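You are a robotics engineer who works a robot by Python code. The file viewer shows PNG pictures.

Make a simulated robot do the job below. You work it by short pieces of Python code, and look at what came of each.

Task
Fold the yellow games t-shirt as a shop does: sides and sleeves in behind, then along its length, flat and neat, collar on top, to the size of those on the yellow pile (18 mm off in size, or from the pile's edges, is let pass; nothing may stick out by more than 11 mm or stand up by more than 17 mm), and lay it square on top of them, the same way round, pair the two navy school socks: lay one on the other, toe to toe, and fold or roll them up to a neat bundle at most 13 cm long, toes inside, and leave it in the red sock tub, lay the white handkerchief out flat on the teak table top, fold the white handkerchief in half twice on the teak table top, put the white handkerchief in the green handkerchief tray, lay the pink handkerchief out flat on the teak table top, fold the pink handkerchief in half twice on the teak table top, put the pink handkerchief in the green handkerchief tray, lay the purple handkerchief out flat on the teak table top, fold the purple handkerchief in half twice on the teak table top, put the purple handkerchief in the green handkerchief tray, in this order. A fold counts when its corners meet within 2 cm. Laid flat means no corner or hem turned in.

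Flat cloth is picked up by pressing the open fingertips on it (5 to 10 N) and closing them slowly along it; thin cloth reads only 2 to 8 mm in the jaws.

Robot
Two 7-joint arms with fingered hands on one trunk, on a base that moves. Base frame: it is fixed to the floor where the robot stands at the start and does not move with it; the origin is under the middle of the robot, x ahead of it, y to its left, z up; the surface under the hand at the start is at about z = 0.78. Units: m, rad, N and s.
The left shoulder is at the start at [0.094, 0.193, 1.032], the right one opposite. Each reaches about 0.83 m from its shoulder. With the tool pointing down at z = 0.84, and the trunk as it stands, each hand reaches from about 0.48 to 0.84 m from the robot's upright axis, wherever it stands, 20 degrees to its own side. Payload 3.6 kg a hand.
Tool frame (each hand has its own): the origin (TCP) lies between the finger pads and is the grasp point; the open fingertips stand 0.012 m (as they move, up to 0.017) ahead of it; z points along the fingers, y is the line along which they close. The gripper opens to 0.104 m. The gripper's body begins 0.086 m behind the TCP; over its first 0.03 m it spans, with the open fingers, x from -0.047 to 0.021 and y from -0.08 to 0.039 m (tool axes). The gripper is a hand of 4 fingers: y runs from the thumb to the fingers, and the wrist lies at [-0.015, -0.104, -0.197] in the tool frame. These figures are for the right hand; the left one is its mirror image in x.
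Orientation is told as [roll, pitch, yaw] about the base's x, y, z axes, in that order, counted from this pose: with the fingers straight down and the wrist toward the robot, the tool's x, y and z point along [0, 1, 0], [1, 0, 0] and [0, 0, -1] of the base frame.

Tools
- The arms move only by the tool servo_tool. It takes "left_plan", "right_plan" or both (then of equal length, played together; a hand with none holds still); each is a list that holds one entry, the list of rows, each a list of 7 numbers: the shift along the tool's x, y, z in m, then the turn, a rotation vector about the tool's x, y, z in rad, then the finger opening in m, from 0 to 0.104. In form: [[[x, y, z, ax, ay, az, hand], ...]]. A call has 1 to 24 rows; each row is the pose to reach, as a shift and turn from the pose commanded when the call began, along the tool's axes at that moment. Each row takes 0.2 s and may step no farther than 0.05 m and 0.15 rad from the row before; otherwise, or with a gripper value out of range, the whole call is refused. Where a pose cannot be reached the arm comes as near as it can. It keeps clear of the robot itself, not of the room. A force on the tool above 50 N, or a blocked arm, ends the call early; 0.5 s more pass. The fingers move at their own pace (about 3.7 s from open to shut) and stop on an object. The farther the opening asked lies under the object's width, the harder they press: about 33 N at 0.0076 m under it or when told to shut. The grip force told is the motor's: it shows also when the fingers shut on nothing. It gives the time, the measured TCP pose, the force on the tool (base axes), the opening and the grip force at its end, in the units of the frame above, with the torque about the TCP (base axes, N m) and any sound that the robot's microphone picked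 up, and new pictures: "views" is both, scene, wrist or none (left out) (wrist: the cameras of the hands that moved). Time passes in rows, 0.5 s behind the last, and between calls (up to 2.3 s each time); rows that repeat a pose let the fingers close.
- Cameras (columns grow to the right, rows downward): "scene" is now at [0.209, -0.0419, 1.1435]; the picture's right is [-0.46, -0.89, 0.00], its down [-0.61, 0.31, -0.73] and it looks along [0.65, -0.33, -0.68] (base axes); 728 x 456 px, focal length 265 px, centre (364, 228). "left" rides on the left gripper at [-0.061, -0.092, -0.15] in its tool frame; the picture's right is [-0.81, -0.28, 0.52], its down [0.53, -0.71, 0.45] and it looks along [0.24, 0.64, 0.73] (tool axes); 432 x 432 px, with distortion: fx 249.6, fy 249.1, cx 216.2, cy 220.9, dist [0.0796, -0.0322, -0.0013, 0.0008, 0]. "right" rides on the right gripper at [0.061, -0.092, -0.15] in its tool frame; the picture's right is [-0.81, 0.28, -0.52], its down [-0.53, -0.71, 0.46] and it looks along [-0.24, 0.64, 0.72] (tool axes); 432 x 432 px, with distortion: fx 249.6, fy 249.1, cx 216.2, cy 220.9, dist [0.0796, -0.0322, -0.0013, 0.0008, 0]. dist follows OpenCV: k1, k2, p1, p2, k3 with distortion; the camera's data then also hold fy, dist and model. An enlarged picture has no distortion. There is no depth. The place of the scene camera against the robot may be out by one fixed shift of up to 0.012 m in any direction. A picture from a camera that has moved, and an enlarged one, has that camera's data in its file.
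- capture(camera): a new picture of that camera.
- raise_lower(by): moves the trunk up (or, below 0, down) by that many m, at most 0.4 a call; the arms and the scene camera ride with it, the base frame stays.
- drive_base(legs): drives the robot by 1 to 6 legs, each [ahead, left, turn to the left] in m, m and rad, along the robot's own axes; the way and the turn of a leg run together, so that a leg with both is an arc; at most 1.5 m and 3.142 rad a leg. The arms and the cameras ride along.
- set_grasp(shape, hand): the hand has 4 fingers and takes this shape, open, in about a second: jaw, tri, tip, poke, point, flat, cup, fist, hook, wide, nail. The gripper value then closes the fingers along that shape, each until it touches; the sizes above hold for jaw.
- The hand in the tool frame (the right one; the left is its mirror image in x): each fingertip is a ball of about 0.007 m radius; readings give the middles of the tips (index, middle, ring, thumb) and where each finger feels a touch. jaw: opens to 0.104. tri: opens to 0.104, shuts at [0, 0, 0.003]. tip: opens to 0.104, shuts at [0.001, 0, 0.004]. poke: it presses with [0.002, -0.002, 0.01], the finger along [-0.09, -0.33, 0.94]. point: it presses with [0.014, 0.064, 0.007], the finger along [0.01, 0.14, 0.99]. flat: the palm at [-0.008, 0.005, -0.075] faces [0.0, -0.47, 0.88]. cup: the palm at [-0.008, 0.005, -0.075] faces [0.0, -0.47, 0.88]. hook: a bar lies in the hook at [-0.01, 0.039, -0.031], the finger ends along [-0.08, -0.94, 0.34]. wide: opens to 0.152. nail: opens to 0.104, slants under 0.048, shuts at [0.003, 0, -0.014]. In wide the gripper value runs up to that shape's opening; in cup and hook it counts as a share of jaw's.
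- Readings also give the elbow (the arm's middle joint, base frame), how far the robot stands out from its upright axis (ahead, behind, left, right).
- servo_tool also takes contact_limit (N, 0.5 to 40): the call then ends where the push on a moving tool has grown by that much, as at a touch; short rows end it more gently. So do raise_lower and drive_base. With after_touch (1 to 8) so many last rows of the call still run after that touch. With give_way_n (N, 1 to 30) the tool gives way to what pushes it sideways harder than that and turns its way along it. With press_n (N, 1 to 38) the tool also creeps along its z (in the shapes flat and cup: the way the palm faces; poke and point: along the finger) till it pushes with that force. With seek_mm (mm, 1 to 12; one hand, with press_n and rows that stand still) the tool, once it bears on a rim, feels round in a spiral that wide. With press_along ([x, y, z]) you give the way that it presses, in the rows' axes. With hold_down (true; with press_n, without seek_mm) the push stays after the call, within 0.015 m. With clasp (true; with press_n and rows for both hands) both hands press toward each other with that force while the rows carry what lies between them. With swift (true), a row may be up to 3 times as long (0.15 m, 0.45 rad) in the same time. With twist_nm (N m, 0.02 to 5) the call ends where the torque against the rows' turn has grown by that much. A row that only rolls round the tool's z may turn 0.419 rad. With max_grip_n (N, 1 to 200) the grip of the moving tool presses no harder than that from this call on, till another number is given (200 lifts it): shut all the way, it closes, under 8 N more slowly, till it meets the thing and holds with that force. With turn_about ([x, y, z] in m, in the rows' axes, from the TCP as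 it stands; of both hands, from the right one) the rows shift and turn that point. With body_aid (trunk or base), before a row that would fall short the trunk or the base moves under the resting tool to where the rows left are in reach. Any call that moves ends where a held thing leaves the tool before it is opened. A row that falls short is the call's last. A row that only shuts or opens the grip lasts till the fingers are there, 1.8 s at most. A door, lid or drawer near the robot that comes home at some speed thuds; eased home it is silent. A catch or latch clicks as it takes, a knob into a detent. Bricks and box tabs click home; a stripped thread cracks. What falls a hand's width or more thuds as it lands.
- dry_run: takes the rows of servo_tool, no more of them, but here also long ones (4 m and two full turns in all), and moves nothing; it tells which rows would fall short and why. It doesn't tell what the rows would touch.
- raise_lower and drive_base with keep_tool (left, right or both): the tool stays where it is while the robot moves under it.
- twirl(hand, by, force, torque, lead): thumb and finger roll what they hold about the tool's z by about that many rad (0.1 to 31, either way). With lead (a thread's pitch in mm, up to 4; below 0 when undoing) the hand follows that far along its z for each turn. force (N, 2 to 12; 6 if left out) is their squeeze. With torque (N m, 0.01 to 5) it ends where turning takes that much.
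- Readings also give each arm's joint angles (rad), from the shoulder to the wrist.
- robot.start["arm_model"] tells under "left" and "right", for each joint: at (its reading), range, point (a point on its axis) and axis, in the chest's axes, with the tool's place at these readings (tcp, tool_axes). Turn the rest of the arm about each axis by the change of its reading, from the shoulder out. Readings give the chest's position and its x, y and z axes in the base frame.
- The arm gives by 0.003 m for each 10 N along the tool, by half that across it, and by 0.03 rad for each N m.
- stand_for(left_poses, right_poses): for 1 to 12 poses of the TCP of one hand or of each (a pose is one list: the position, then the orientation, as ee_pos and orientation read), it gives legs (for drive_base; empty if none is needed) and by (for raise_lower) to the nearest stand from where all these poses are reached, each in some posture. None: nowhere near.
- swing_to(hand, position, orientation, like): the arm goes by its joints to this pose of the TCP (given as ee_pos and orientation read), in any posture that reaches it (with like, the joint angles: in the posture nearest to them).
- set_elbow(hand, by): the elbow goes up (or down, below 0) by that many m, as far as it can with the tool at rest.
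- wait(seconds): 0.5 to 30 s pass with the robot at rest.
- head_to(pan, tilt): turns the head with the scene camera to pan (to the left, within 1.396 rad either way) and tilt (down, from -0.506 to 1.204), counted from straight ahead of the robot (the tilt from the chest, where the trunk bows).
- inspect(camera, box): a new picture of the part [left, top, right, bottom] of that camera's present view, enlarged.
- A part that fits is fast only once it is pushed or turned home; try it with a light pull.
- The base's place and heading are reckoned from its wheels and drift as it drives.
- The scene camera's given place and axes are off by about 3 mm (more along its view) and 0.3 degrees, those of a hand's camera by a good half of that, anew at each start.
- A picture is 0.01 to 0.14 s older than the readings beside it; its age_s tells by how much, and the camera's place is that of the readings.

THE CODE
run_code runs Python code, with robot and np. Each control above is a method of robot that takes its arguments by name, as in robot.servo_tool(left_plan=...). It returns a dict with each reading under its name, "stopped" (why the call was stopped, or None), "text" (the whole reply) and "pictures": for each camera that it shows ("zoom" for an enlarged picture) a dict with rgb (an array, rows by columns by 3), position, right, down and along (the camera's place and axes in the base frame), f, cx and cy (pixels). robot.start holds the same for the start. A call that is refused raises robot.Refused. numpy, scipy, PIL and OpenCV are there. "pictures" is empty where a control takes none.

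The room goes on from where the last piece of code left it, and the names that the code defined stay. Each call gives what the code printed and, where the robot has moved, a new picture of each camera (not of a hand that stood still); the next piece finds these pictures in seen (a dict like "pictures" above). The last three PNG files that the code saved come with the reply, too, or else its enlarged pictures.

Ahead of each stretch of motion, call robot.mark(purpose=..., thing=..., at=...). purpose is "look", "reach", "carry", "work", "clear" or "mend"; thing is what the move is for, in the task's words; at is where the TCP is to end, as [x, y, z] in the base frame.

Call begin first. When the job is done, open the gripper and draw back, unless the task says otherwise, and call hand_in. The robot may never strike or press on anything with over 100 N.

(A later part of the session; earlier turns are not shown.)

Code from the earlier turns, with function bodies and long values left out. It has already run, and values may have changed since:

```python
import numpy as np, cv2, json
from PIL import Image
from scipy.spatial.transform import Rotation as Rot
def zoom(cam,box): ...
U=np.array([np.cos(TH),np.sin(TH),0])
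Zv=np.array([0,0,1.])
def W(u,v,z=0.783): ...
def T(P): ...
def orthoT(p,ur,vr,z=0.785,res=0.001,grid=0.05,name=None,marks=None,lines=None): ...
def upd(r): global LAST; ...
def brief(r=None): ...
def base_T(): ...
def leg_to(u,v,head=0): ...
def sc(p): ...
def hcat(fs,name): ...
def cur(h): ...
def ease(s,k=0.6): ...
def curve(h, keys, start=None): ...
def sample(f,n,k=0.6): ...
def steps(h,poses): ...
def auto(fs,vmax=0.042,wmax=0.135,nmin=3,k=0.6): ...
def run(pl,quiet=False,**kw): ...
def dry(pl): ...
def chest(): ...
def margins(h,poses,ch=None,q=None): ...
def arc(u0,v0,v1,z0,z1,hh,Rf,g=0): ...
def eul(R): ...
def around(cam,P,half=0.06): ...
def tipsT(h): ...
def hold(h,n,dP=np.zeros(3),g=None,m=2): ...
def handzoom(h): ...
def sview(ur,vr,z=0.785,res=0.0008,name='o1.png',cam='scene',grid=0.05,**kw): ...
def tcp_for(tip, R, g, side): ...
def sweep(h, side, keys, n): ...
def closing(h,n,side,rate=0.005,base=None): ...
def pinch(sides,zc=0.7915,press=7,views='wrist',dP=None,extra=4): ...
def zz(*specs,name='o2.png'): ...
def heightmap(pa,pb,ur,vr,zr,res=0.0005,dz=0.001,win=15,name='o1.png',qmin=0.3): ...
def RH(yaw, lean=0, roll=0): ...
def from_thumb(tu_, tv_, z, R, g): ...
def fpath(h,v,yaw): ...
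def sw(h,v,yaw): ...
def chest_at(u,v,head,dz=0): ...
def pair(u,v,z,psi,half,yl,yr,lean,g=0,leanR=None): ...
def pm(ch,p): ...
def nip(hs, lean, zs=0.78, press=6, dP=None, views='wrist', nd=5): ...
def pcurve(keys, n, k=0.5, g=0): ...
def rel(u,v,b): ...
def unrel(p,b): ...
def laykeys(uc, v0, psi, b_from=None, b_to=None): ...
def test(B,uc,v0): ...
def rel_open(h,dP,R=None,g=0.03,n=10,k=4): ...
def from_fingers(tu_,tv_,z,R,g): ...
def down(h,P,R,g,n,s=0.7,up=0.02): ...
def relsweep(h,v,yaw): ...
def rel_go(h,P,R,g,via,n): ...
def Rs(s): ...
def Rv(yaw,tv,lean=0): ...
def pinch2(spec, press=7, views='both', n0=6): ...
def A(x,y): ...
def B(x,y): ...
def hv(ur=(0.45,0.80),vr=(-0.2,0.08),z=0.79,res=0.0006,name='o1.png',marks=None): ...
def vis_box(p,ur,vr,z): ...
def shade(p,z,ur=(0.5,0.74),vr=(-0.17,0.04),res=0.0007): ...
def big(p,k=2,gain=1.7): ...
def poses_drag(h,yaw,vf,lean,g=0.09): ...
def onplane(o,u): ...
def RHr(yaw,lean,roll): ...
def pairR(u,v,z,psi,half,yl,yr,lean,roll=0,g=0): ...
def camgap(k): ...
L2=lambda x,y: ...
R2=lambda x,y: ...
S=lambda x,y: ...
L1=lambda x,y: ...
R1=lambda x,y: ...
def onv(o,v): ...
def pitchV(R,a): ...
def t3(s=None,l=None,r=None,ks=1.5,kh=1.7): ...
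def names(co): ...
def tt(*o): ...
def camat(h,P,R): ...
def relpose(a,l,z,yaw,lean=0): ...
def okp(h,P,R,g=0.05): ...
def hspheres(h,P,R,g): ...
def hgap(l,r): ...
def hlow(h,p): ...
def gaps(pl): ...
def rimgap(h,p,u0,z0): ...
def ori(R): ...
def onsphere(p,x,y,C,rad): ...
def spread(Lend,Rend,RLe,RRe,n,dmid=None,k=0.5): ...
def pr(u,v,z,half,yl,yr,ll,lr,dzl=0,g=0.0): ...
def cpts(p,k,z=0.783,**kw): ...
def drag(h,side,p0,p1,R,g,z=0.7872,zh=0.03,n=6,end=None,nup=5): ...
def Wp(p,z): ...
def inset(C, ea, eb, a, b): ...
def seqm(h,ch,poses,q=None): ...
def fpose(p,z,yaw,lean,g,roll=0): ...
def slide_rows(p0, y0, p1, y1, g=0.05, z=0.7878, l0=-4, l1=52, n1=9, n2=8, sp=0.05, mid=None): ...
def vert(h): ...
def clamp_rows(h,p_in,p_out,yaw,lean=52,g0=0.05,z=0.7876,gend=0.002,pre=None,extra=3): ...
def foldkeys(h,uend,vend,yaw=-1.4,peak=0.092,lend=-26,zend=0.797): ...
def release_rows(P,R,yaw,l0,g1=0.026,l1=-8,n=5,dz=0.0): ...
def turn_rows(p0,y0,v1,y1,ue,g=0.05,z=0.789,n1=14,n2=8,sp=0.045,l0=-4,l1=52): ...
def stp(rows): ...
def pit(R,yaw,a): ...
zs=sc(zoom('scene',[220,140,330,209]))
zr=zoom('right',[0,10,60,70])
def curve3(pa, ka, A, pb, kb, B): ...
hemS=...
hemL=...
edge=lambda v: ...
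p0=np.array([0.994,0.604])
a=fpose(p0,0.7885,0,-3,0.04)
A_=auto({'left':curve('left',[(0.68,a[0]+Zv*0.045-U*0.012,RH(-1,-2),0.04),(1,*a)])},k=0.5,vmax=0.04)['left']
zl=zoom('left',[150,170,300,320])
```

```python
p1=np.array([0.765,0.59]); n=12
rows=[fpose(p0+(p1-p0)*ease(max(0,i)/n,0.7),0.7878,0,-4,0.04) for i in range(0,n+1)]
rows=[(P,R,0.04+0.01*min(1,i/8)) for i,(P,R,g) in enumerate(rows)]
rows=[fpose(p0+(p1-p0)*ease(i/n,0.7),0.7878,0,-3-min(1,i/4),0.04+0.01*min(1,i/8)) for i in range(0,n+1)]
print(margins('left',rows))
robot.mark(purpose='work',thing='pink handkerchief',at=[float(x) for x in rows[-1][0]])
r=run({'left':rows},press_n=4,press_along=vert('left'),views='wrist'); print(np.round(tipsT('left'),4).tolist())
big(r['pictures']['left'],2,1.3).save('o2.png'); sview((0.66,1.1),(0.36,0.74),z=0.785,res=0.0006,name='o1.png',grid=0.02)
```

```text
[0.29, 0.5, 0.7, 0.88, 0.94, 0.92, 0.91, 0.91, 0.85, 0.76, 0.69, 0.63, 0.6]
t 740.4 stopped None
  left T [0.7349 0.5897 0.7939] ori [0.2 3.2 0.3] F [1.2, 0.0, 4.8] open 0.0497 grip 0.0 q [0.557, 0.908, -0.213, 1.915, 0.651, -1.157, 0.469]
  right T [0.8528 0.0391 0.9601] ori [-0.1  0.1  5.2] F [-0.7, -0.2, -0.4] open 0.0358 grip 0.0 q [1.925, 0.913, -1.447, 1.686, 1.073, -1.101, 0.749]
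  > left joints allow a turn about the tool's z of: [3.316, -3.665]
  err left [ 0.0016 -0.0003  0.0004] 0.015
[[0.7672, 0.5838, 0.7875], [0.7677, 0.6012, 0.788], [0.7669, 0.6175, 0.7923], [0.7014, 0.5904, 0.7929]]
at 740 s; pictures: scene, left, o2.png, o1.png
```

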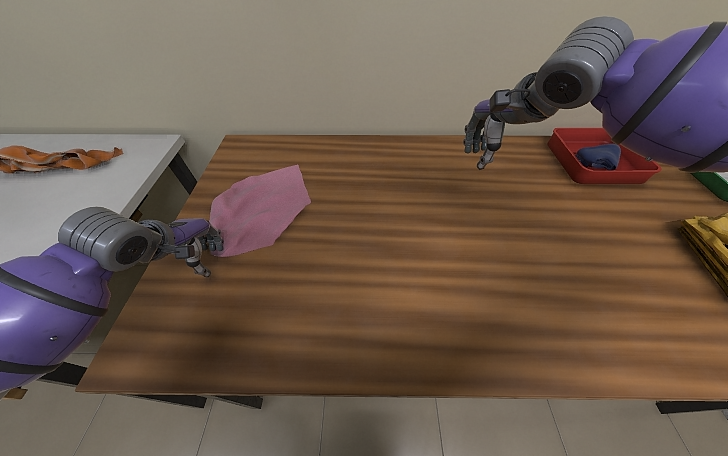

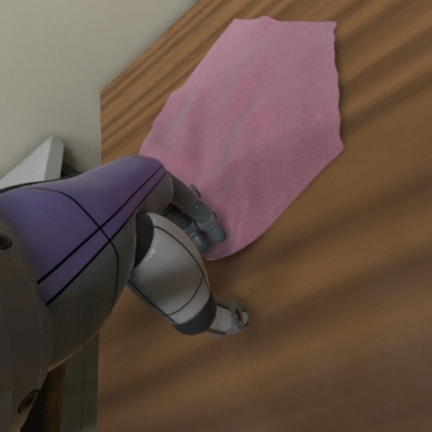

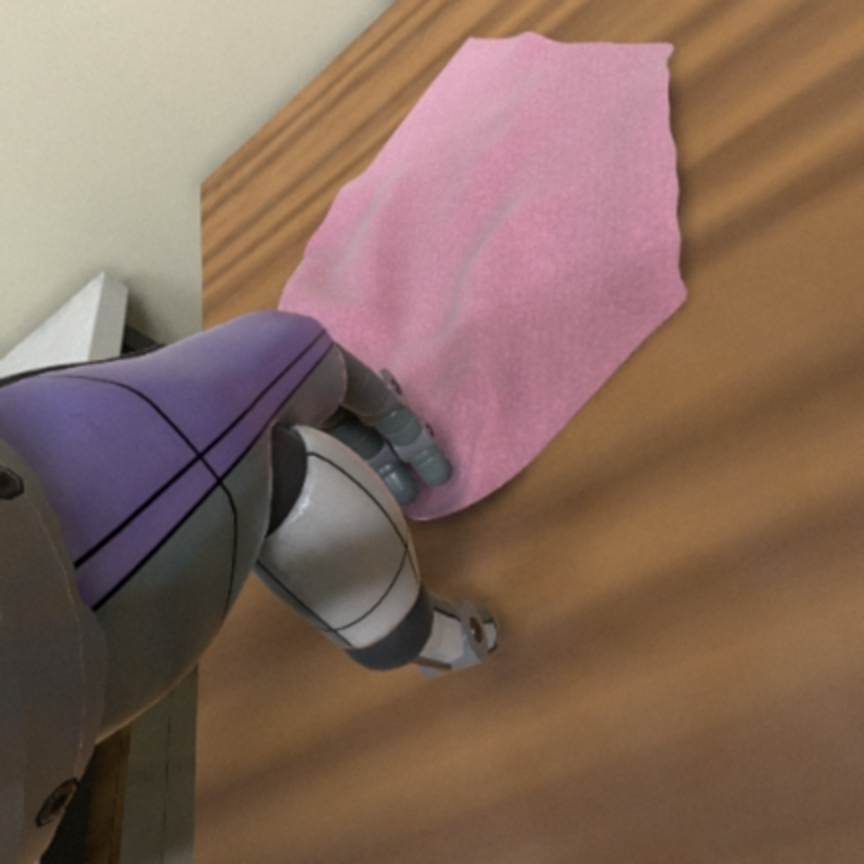

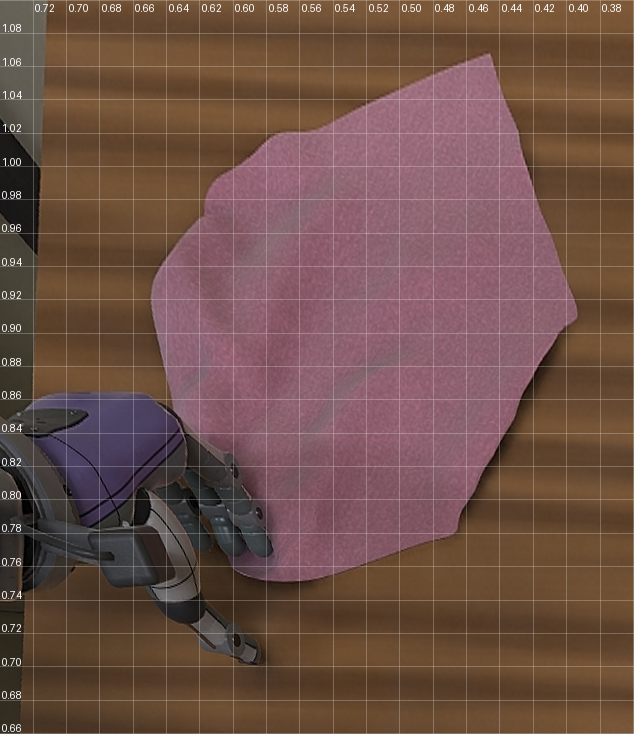

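```python
ub,vb,hd=base_T(); chN=chest()
def chest_moved(u,v,head):
    ub,vb,hd=base_T(); c,A=chest(); Rz=Rot.from_euler('z',np.radians(head-hd)).as_matrix()
    return (W(u,v,0)+Rz@(c-W(ub,vb,0)),Rz@A)
for u_b,v_b in((0.06,0.27),(0.05,0.27),(0.07,0.27)):
    ch=chest_moved(u_b,v_b,-2.3); pe=np.array([edge(0.58)+0.006,0.58]); ps=p1+[u_b-ub,v_b-vb]
    S_=slide_rows(ps,0,pe,-2.3,n1=3,n2=8); print(u_b,margins('left',S_+[fpose(pe,0.788,-2.3,52,0.0)],ch=ch))
```

```text
0.06 [0.58, 0.54, 0.5, 0.44, 0.4, 0.38, 0.4, 0.45, 0.52, 0.61, 0.67, 0.64]
0.05 [0.58, 0.56, 0.53, 0.47, 0.43, 0.41, 0.42, 0.47, 0.54, 0.62, 0.68, 0.66]
0.07 [0.57, 0.51, 0.47, 0.41, 0.36, 0.35, 0.37, 0.43, 0.5, 0.59, 0.66, 0.63]
at 740 s; pictures: none, as the robot has not moved
```

```python
robot.mark(purpose='work',thing='pink handkerchief',at=[float(x) for x in W(0.55,0.59,0.794)])
r=upd(robot.drive_base(legs=[leg_to(0.055,0.272,-2.0)])); brief(r); print(base_T()); print(np.round(tipsT('left'),4).tolist())
pL=robot.capture(camera='left')['pictures']['left']; big(pL,2,1.3).save('o2.png'); sview((0.46,0.96),(0.36,0.76),z=0.781,res=0.0006,name='o1.png',grid=0.02)
```

```text
t 742.5 stopped None
  left T [0.5489 0.585  0.7937] ori [ 0.1  3.3 -0.5] F [-0.5, -0.1, 4.9] open 0.0493 grip 0.1 q [0.553, 0.909, -0.211, 1.916, 0.653, -1.159, 0.469]
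  right T [0.6602 0.0332 0.9601] ori [-0.1  0.1  4.4] F [-0.7, -0.4, 0.0] open 0.0358 grip 0.1 q [1.925, 0.913, -1.447, 1.686, 1.073, -1.101, 0.749]
(np.float64(0.05740822977721784), np.float64(0.2718525614259431), np.float64(-2.276283208081685))
[[0.5793, 0.5782, 0.7878], [0.581, 0.5957, 0.7876], [0.5813, 0.6123, 0.792], [0.5154, 0.5861, 0.7927]]
at 743 s; pictures: scene, right, left, o2.png, o1.png
```

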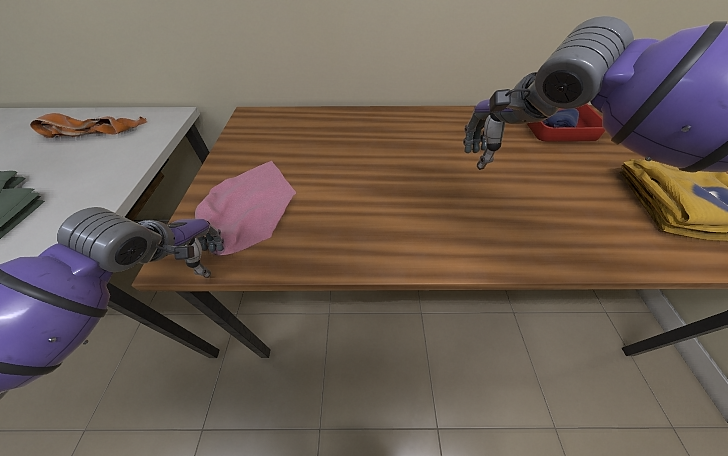

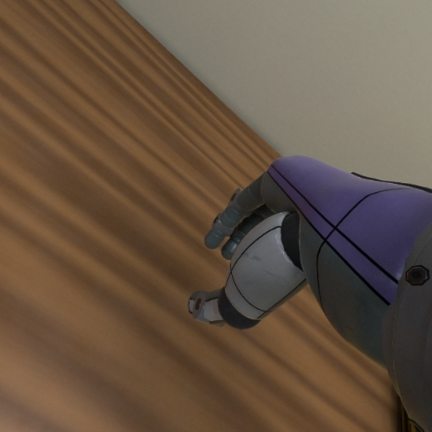

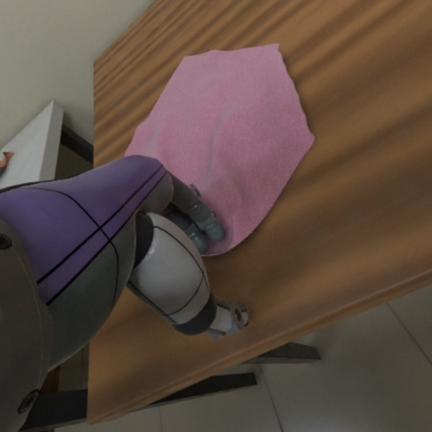

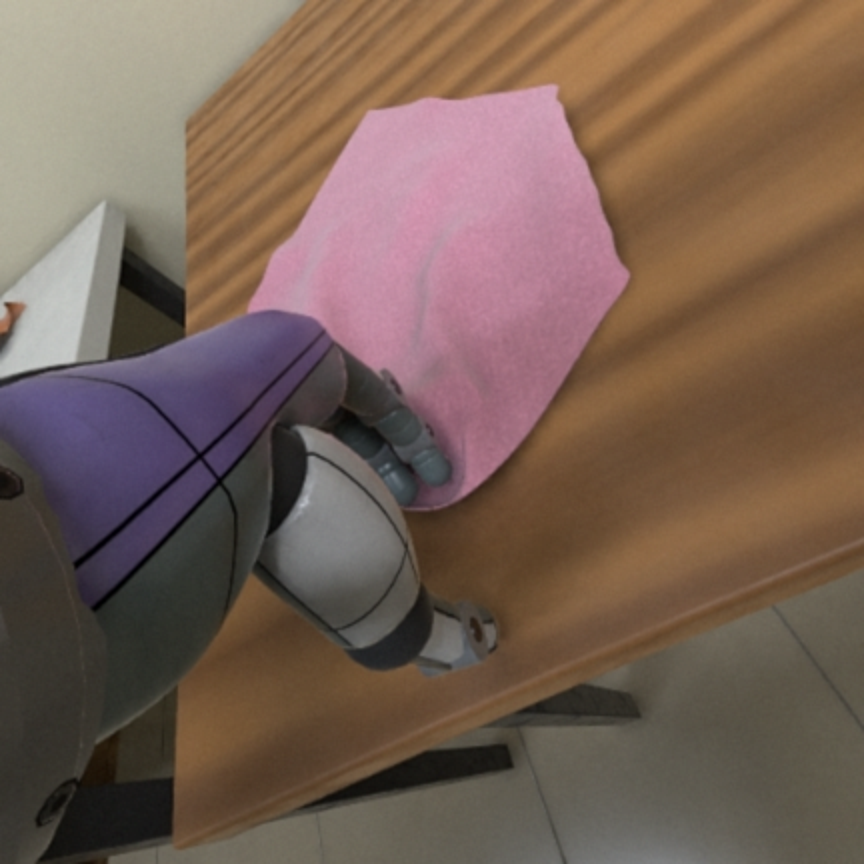

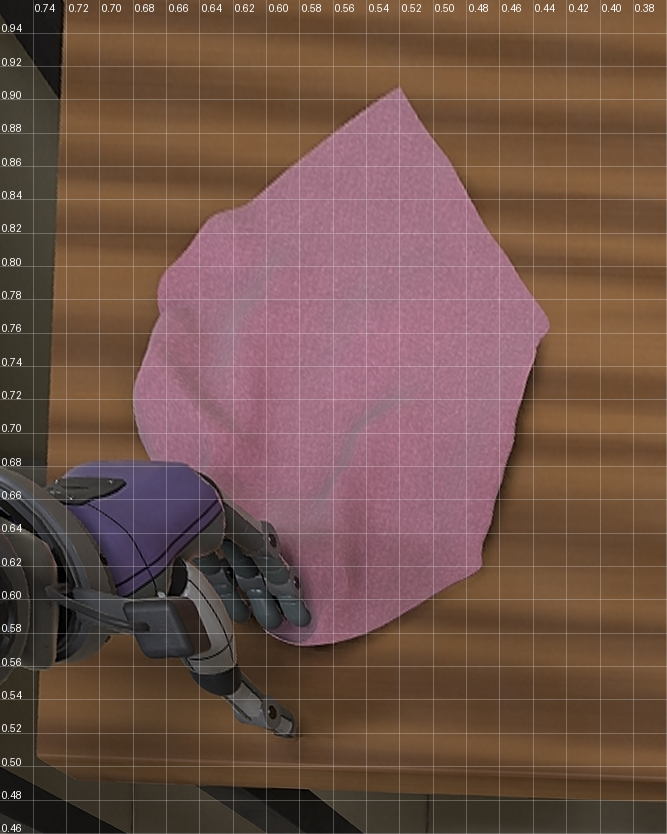

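```python
zs=sc(zoom('scene',[185,215,255,285])); big(zs,1.5,1.3).save('o2.png')
orthoT(pL,(0.46,0.66),(0.36,0.76),z=0.780,res=0.0004,grid=0.02,name='t0.png'); sview((0.44,0.54),(0.0,0.76),z=0.780,res=0.0005,name='o1.png',grid=0.02)
Image.open('t0.png').save('o3.png')
```

```text
at 743 s; pictures: t0.png, o1.png, o3.png
```

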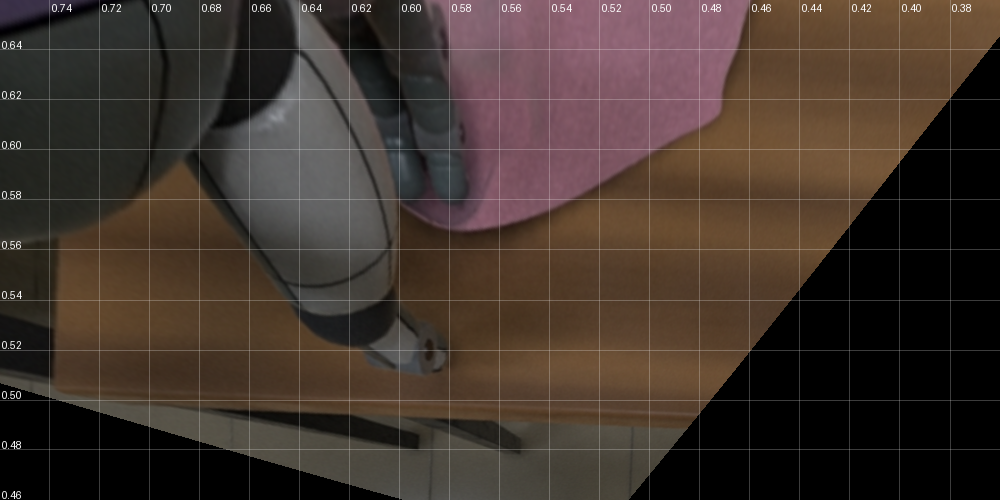

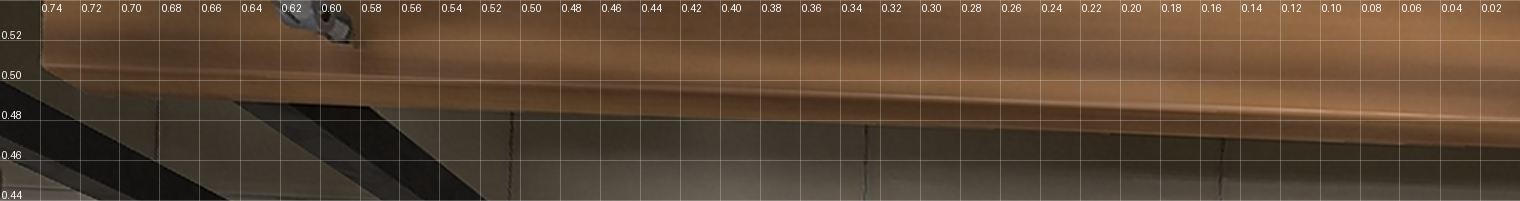

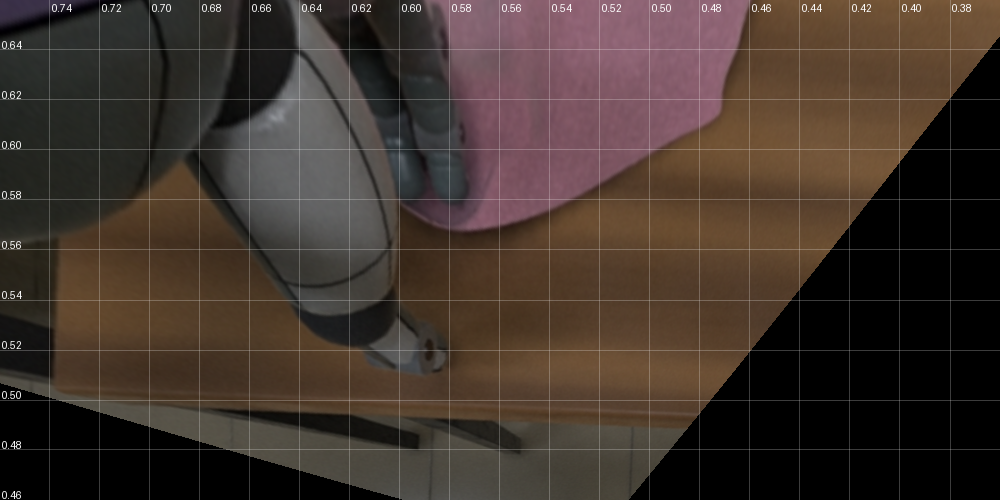

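```python
edge=lambda v:0.485+0.036*(v-0.21)
rows=[fpose((0.582,0.585),0.796,-1,-4,0.05),fpose((0.59,0.585),0.803,-1.5,-4,0.05),fpose((0.598,0.585),0.803,-2,-4,0.05)]
robot.mark(purpose='reach',thing='pink handkerchief',at=[float(x) for x in rows[-1][0]])
r=run({'left':rows},views='wrist'); pL=r['pictures']['left']
orthoT(pL,(0.50,0.68),(0.46,0.70),z=0.782,res=0.0004,grid=0.02,name='t0.png'); sview((0.50,0.68),(0.46,0.70),z=0.782,res=0.0004,name='t1.png',grid=0.02); hcat(['t0.png','t1.png'],'o1.png')
```

```text
t 744.3 stopped None
  left T [0.566  0.5861 0.81  ] ori [ 0.2  4.  -1.7] F [-0.1, 0.2, -0.2] open 0.0502 grip 0.2 q [0.654, 0.904, -0.239, 1.873, 0.705, -1.206, 0.419]
  right T [0.6602 0.0334 0.9602] ori [-0.1  0.1  4.4] F [-0.8, -0.5, 0.1] open 0.0358 grip 0.0 q [1.925, 0.913, -1.447, 1.686, 1.073, -1.101, 0.749]
  > left joints allow a turn about the tool's z of: [3.142, -3.491]
  err left [-0.0003  0.      0.0013] 0.006
at 745 s; pictures: scene, left, o1.png
```

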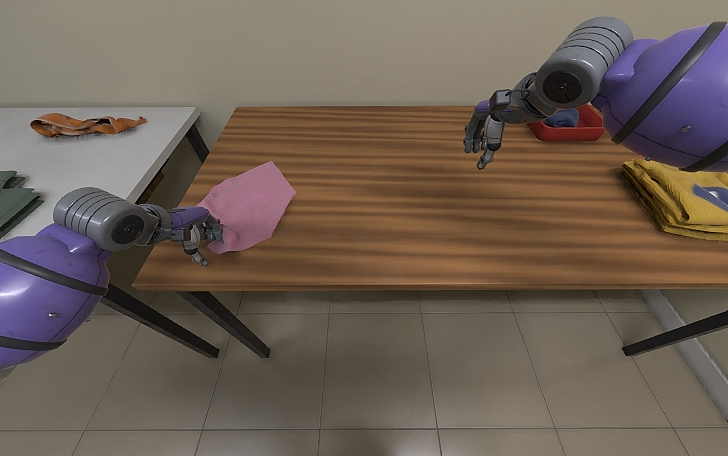

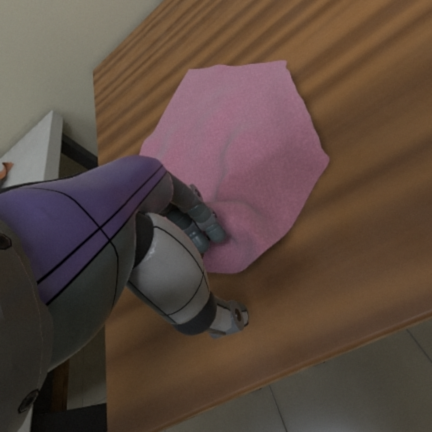

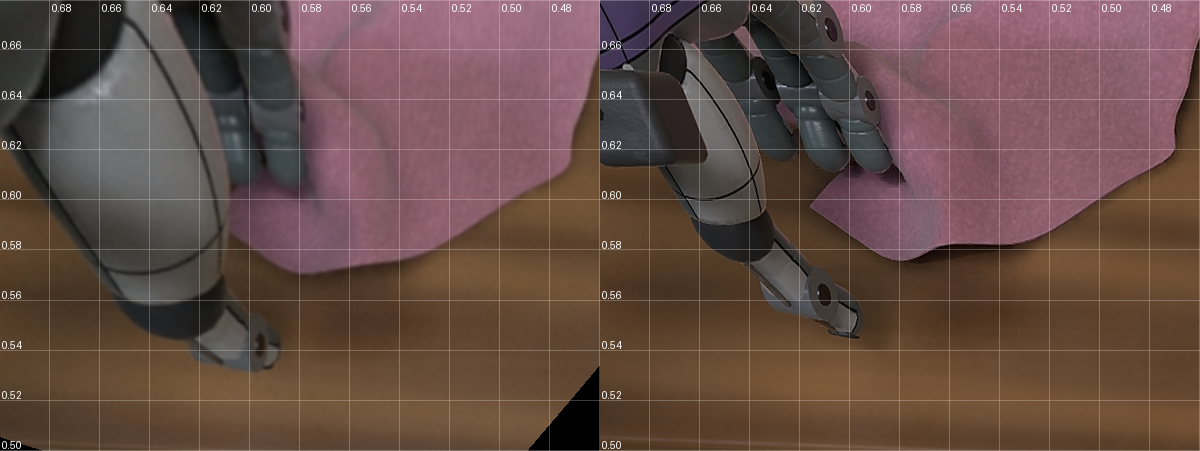

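```python
p0=np.array([0.596,0.586]); pe=np.array([edge(0.585)+0.006,0.585])
pre=[fpose(p0+[0.001,0],z,y,-4,0.05) for z,y in((0.803,-9),(0.801,-16),(0.797,-23),(0.792,-29),(0.788,-31))]
S_=slide_rows(p0,-31,pe,-2.1,n1=6,n2=8)
print(margins('left',pre+S_),stp(pre+S_))
robot.mark(purpose='reach',thing='pink handkerchief',at=[float(x) for x in S_[-1][0]])
r=run({'left':pre},quiet=True)
r=run({'left':S_},press_n=4,press_along=vert('left'),views='wrist'); print(np.round(tipsT('left'),4).tolist())
big(r['pictures']['left'],2,1.3).save('o2.png'); sview((0.42,0.62),(0.44,0.72),z=0.782,res=0.0004,name='o1.png',grid=0.02)
```

```text
[0.68, 0.73, 0.79, 0.85, 0.87, 0.86, 0.81, 0.75, 0.68, 0.62, 0.57, 0.49, 0.42, 0.39, 0.41, 0.46, 0.53, 0.62, 0.61] (np.float64(0.010363623325810405), np.float64(0.13514131908226407))
t 749.2 stopped None
  left T [0.4844 0.5859 0.7635] ori [  0.  -52.1  -2.2] F [0.0, -0.3, 5.6] open 0.0506 grip 0.1 q [-0.103, 0.344, 0.197, 1.789, 0.038, 0.316, 0.36]
  right T [0.66   0.0332 0.9602] ori [-0.1  0.1  4.4] F [-0.6, -0.4, 0.2] open 0.0358 grip 0.0 q [1.925, 0.913, -1.447, 1.686, 1.073, -1.101, 0.749]
  > left joints allow a turn about the tool's z of: [3.84, -0.524]
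  err left [ 0.0023  0.0001 -0.0012] 0.003
[[0.5082, 0.5792, 0.7864], [0.5079, 0.5962, 0.7868], [0.5051, 0.6128, 0.789], [0.4662, 0.5874, 0.7354]]
at 749 s; pictures: scene, left, o2.png, o1.png
```

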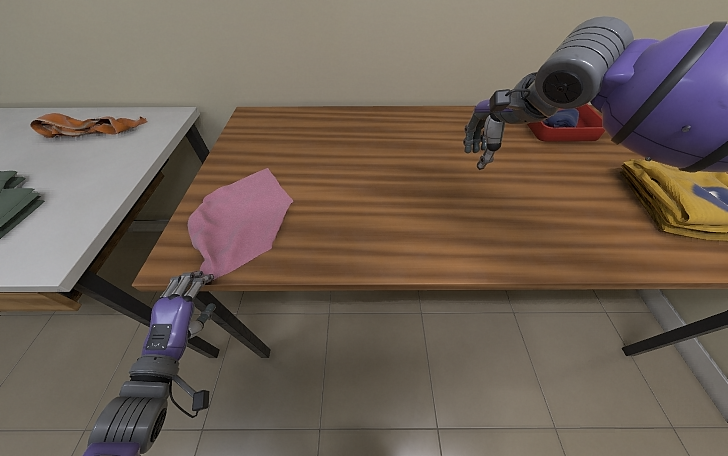

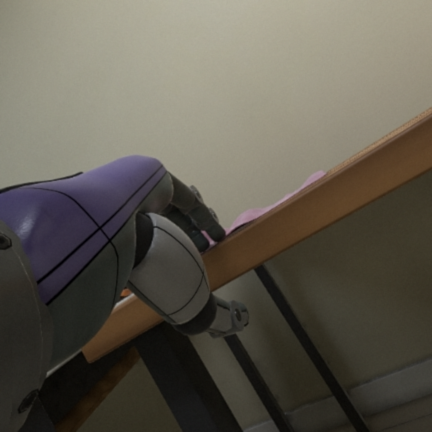

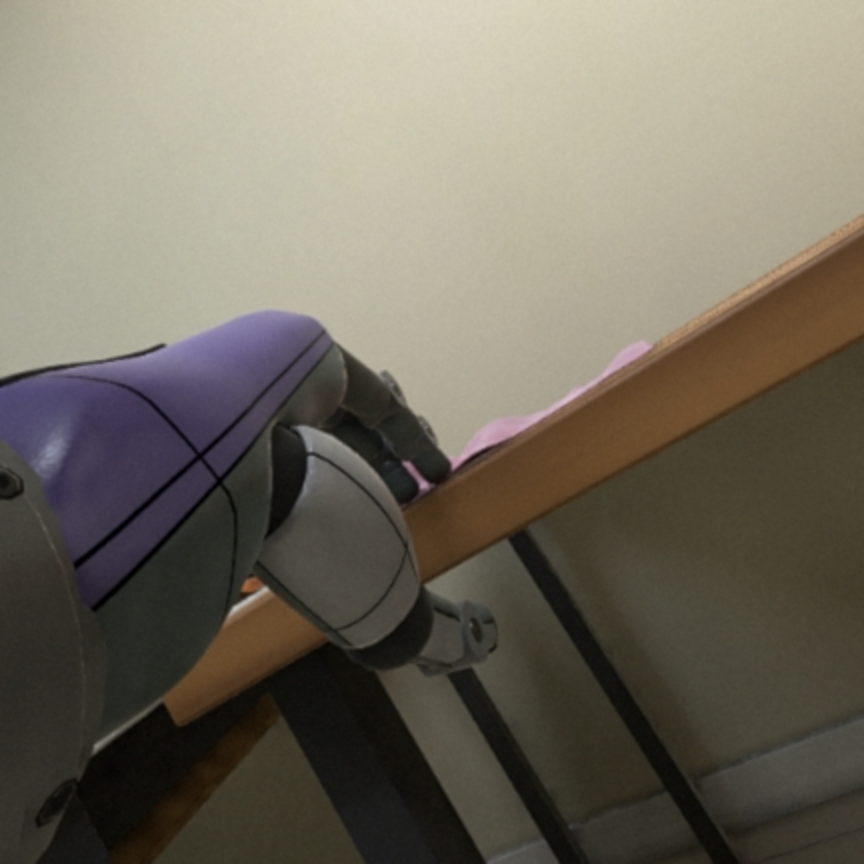

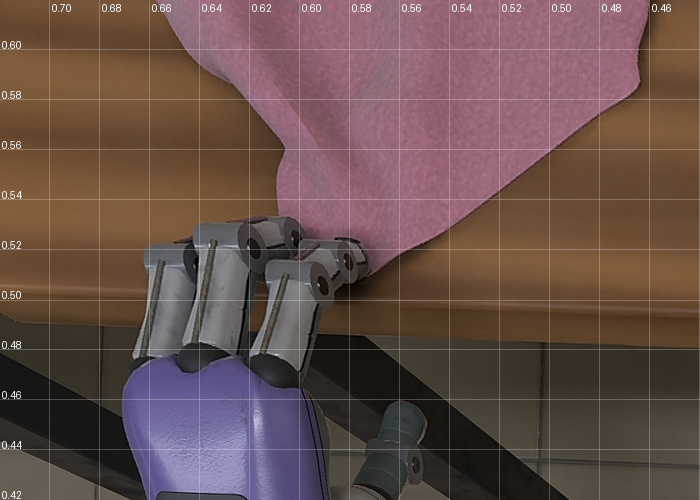

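```python
pin=np.array([0.5245,0.589]); pout=np.array([edge(0.589)-0.001,0.589])
pre=[fpose((0.508,0.586),0.794,-2.1,52,0.05),fpose((0.521,0.588),0.7945,-2.1,52,0.05),fpose(pin,0.791,-2.1,52,0.05),fpose(pin,0.7865,-2.1,52,0.05),fpose(pin-[0.003,0],0.7862,-2.1,52,0.05),fpose(pin-[0.008,0],0.7862,-2.1,52,0.05)]
rows=clamp_rows('left',pin-[0.008,0],pout,-2.1,z=0.7862,pre=pre,extra=2)
print([round(float(T(p[0]+p[1]@[0,-(max(p[2],0.002)+0.014)/2,0.003])[0]-edge(0.589)),3) for p in rows])
robot.mark(purpose='reach',thing='pink handkerchief',at=[float(x) for x in rows[-1][0]])
r=run({'left':rows},views='wrist'); print(np.round(tipsT('left'),4).tolist())
big(r['pictures']['left'],2,1.4).save('o2.png'); sview((0.42,0.62),(0.44,0.72),z=0.782,res=0.0004,name='o1.png',grid=0.02)
```

```text
[-0.03, -0.017, -0.014, -0.014, -0.017, -0.022, -0.021, -0.02, -0.019, -0.018, -0.018, -0.017, -0.013, -0.012, -0.011, -0.011, -0.011]
t 753.1 stopped None
  left T [0.4895 0.5892 0.784 ] ori [  0.  -52.2  -2.2] F [-0.8, 0.3, 6.2] open 0.0 grip 1.7 q [-0.117, 0.368, 0.216, 1.857, 0.052, 0.255, 0.374]
  right T [0.6599 0.0332 0.9601] ori [-0.1  0.1  4.5] F [-0.6, -0.3, 0.0] open 0.0358 grip 0.0 q [1.925, 0.913, -1.447, 1.686, 1.073, -1.101, 0.749]
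  > left joints allow a turn about the tool's z of: [3.84, -0.524]
  err left [-0.0005 -0.      0.0019] 0.004
[[0.4993, 0.5819, 0.7859], [0.499, 0.6011, 0.7874], [0.4932, 0.616, 0.7857], [0.4883, 0.5893, 0.7758]]
at 753 s; pictures: scene, left, o2.png, o1.png
```

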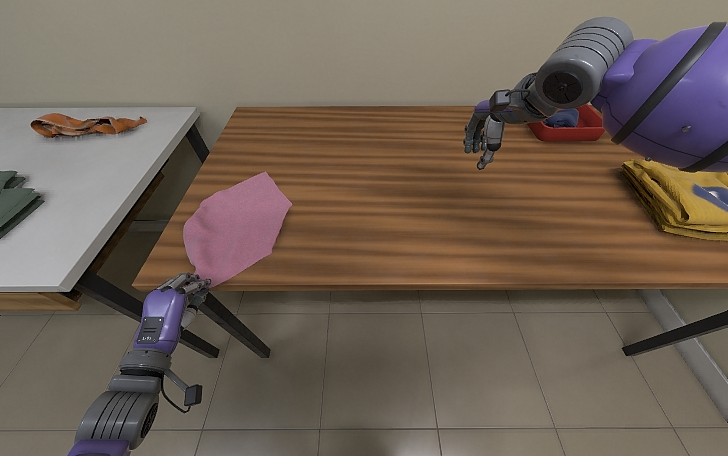

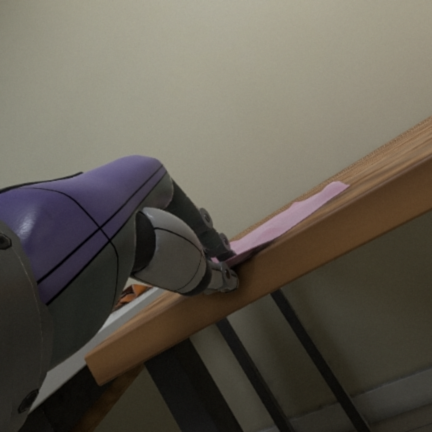

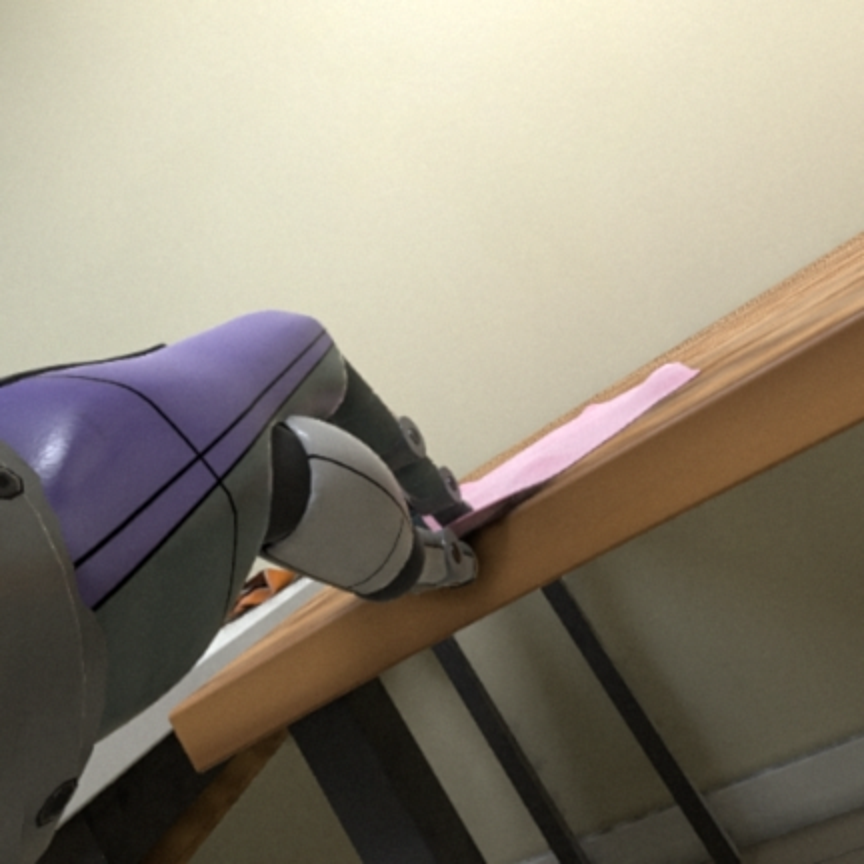

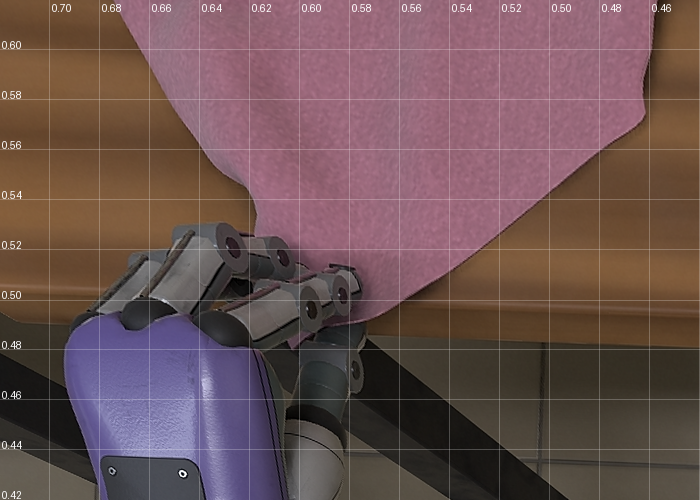

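```python
Lh=(W(0.66,0.345,1.16),RH(-15,25),0.0); Rr=(W(0.655,0.13,0.955),RH(-6,0,72),0.036)
P=cur('left')[0]
fl=curve('left',[(0.12,P+Zv*0.04+U*0.004,RH(-2,50),0),(0.5,W(0.59,0.52,1.0),RH(-8,36),0),(1,*Lh)])
fr=curve('right',[(1,*Rr)])
pl=auto({'left':fl,'right':fr},vmax=0.04,k=0.6); print(len(pl['left']),margins('left',pl['left'][::2]),margins('right',pl['right'][::2]),min(gaps(pl))); dry(pl)
print(np.round(T(Rr[1][:,0]),2),np.round(T(Rr[1][:,2]),2))
```

```text
21 [0.62, 0.53, 0.4, 0.26, 0.18, 0.17, 0.21, 0.28, 0.38, 0.48, 0.55] [0.83, 0.83, 0.84, 0.84, 0.85, 0.87, 0.88, 0.89, 0.91, 0.92, 0.93] 0.271
every row is in reach
left fingertips at the last pose, as now bent (base frame): [[0.737, 0.144, 1.155], [0.747, 0.161, 1.156], [0.75, 0.177, 1.158], [0.729, 0.158, 1.15]]
right fingertips at the last pose, as now bent (base frame): [[0.691, -0.055, 0.96], [0.689, -0.06, 0.944], [0.687, -0.068, 0.929], [0.644, -0.039, 0.954]]
[0.03 0.31 0.95] [ 0.1   0.95 -0.31]
at 753 s; pictures: scene
```

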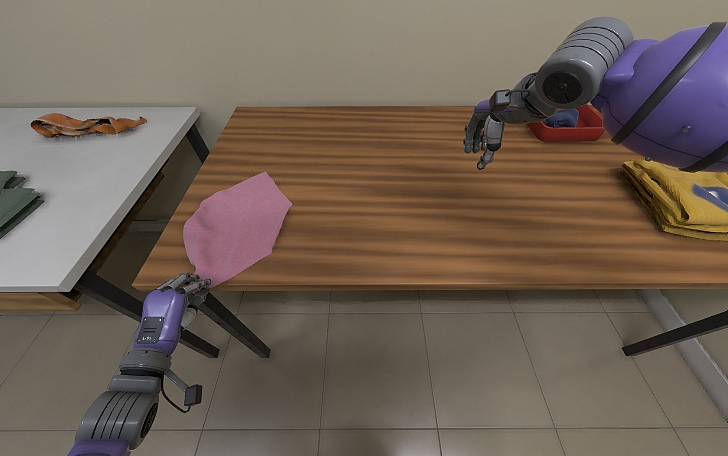

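```python
robot.mark(purpose='work',thing='pink handkerchief',at=[float(x) for x in Lh[0]])
r=run(pl,views='both')
pL,pR=r['pictures']['left'],r['pictures']['right']
big(pL,2,1.2).save('a.png'); big(pR,2,1.2).save('b.png'); hcat(['a.png','b.png'],'o2.png')
```

```text
t 757.9 stopped None
  left T [0.6637 0.347  1.1574] ori [ -0.4 -25.1 -14.5] F [0.0, 0.0, -0.5] open 0.0 grip 32.7 q [1.604, 0.449, -0.536, 1.958, 0.571, -1.627, 0.562]
  right T [0.6551 0.1295 0.9551] ori [71.9 -0.1 -5.9] F [-0.4, 0.3, -0.3] open 0.0358 grip 0.1 q [1.23, 0.916, -0.937, 1.581, 2.107, -0.36, 0.325]
  > left joints allow a turn about the tool's z of: [3.316, -0.698]
  > right joints allow a turn about the tool's z of: [2.269, -1.396]
  err left [ 0.0037  0.002  -0.0026] 0.009
  err right [ 0.0001 -0.0005  0.0001] 0.003
at 758 s; pictures: scene, right, left, o2.png
```

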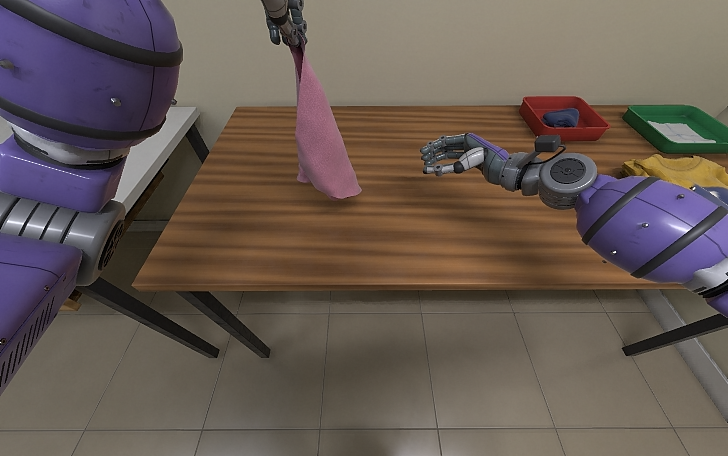

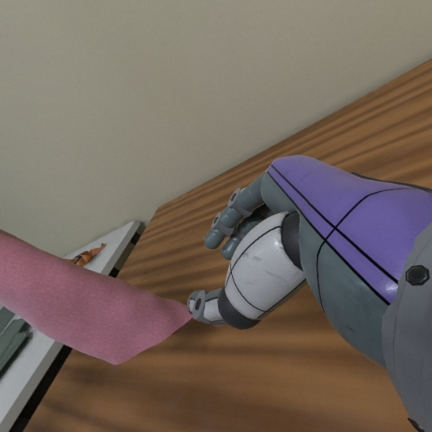

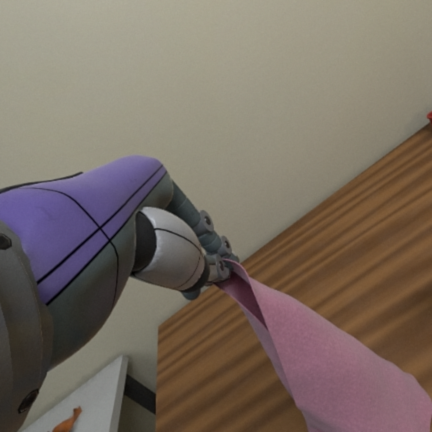

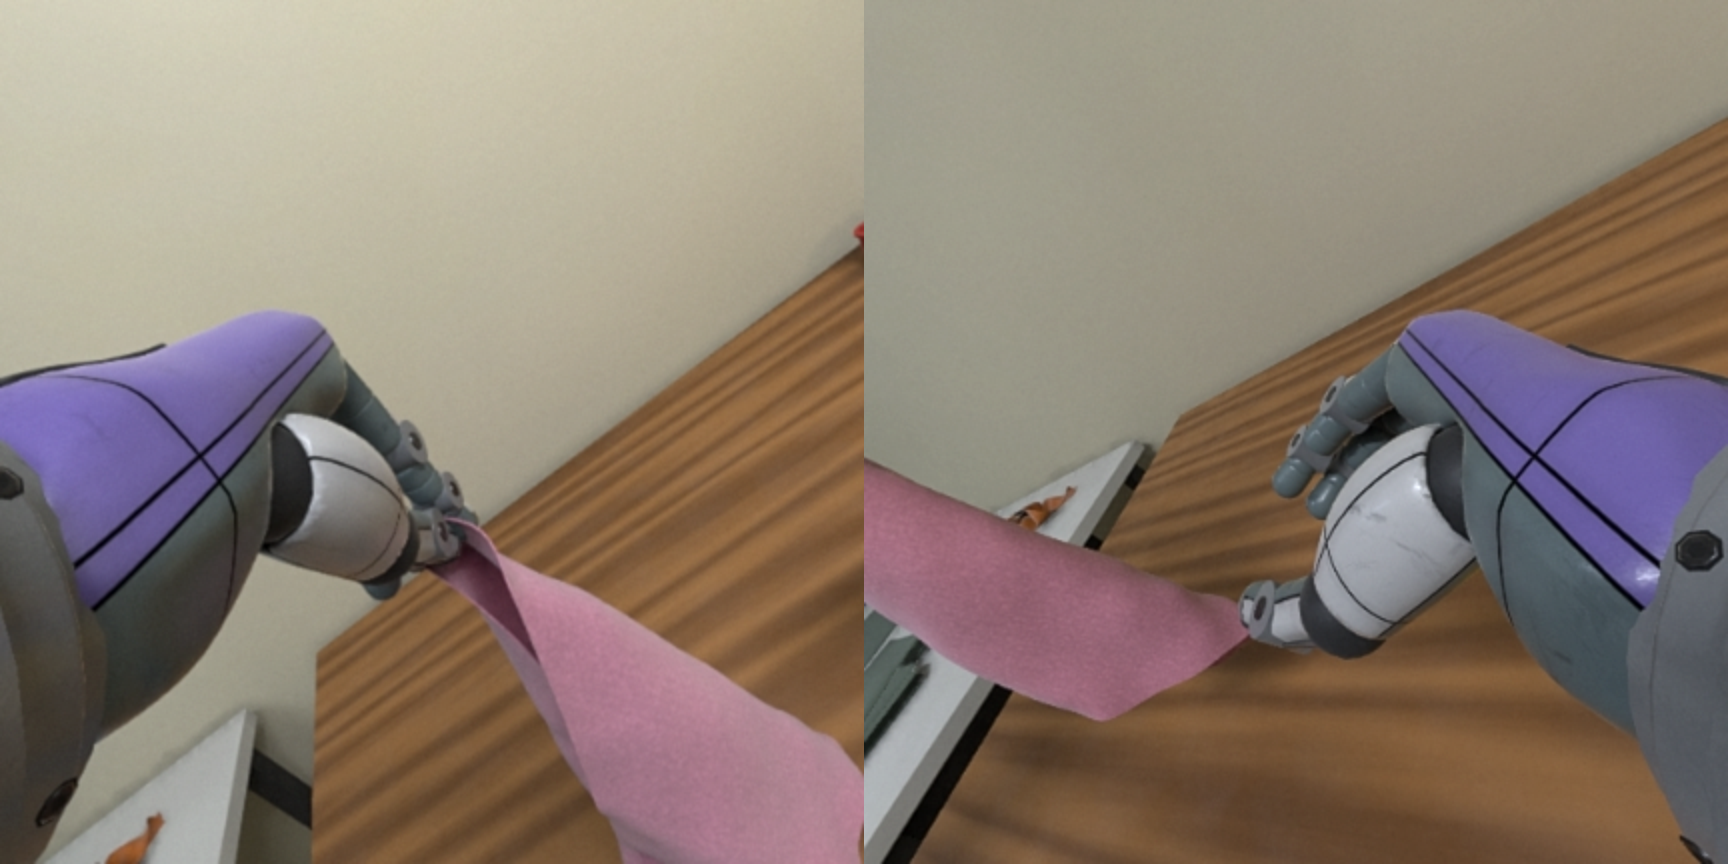

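```python
zs=sc(zoom('scene',[230,30,420,215])); big(zs,2,1.3).save('o1.png')
pL=robot.capture(camera='left')['pictures']['left']; pR=robot.capture(camera='right')['pictures']['right']
zl=zoom('left',[200,200,432,432]); zr=zoom('right',[0,190,220,410])
big(zl,2,1.3).save('a.png'); big(zr,2,1.4).save('b.png'); hcat(['a.png','b.png'],'o2.png')
```

```text
at 761 s; pictures: o1.png, o2.png
```

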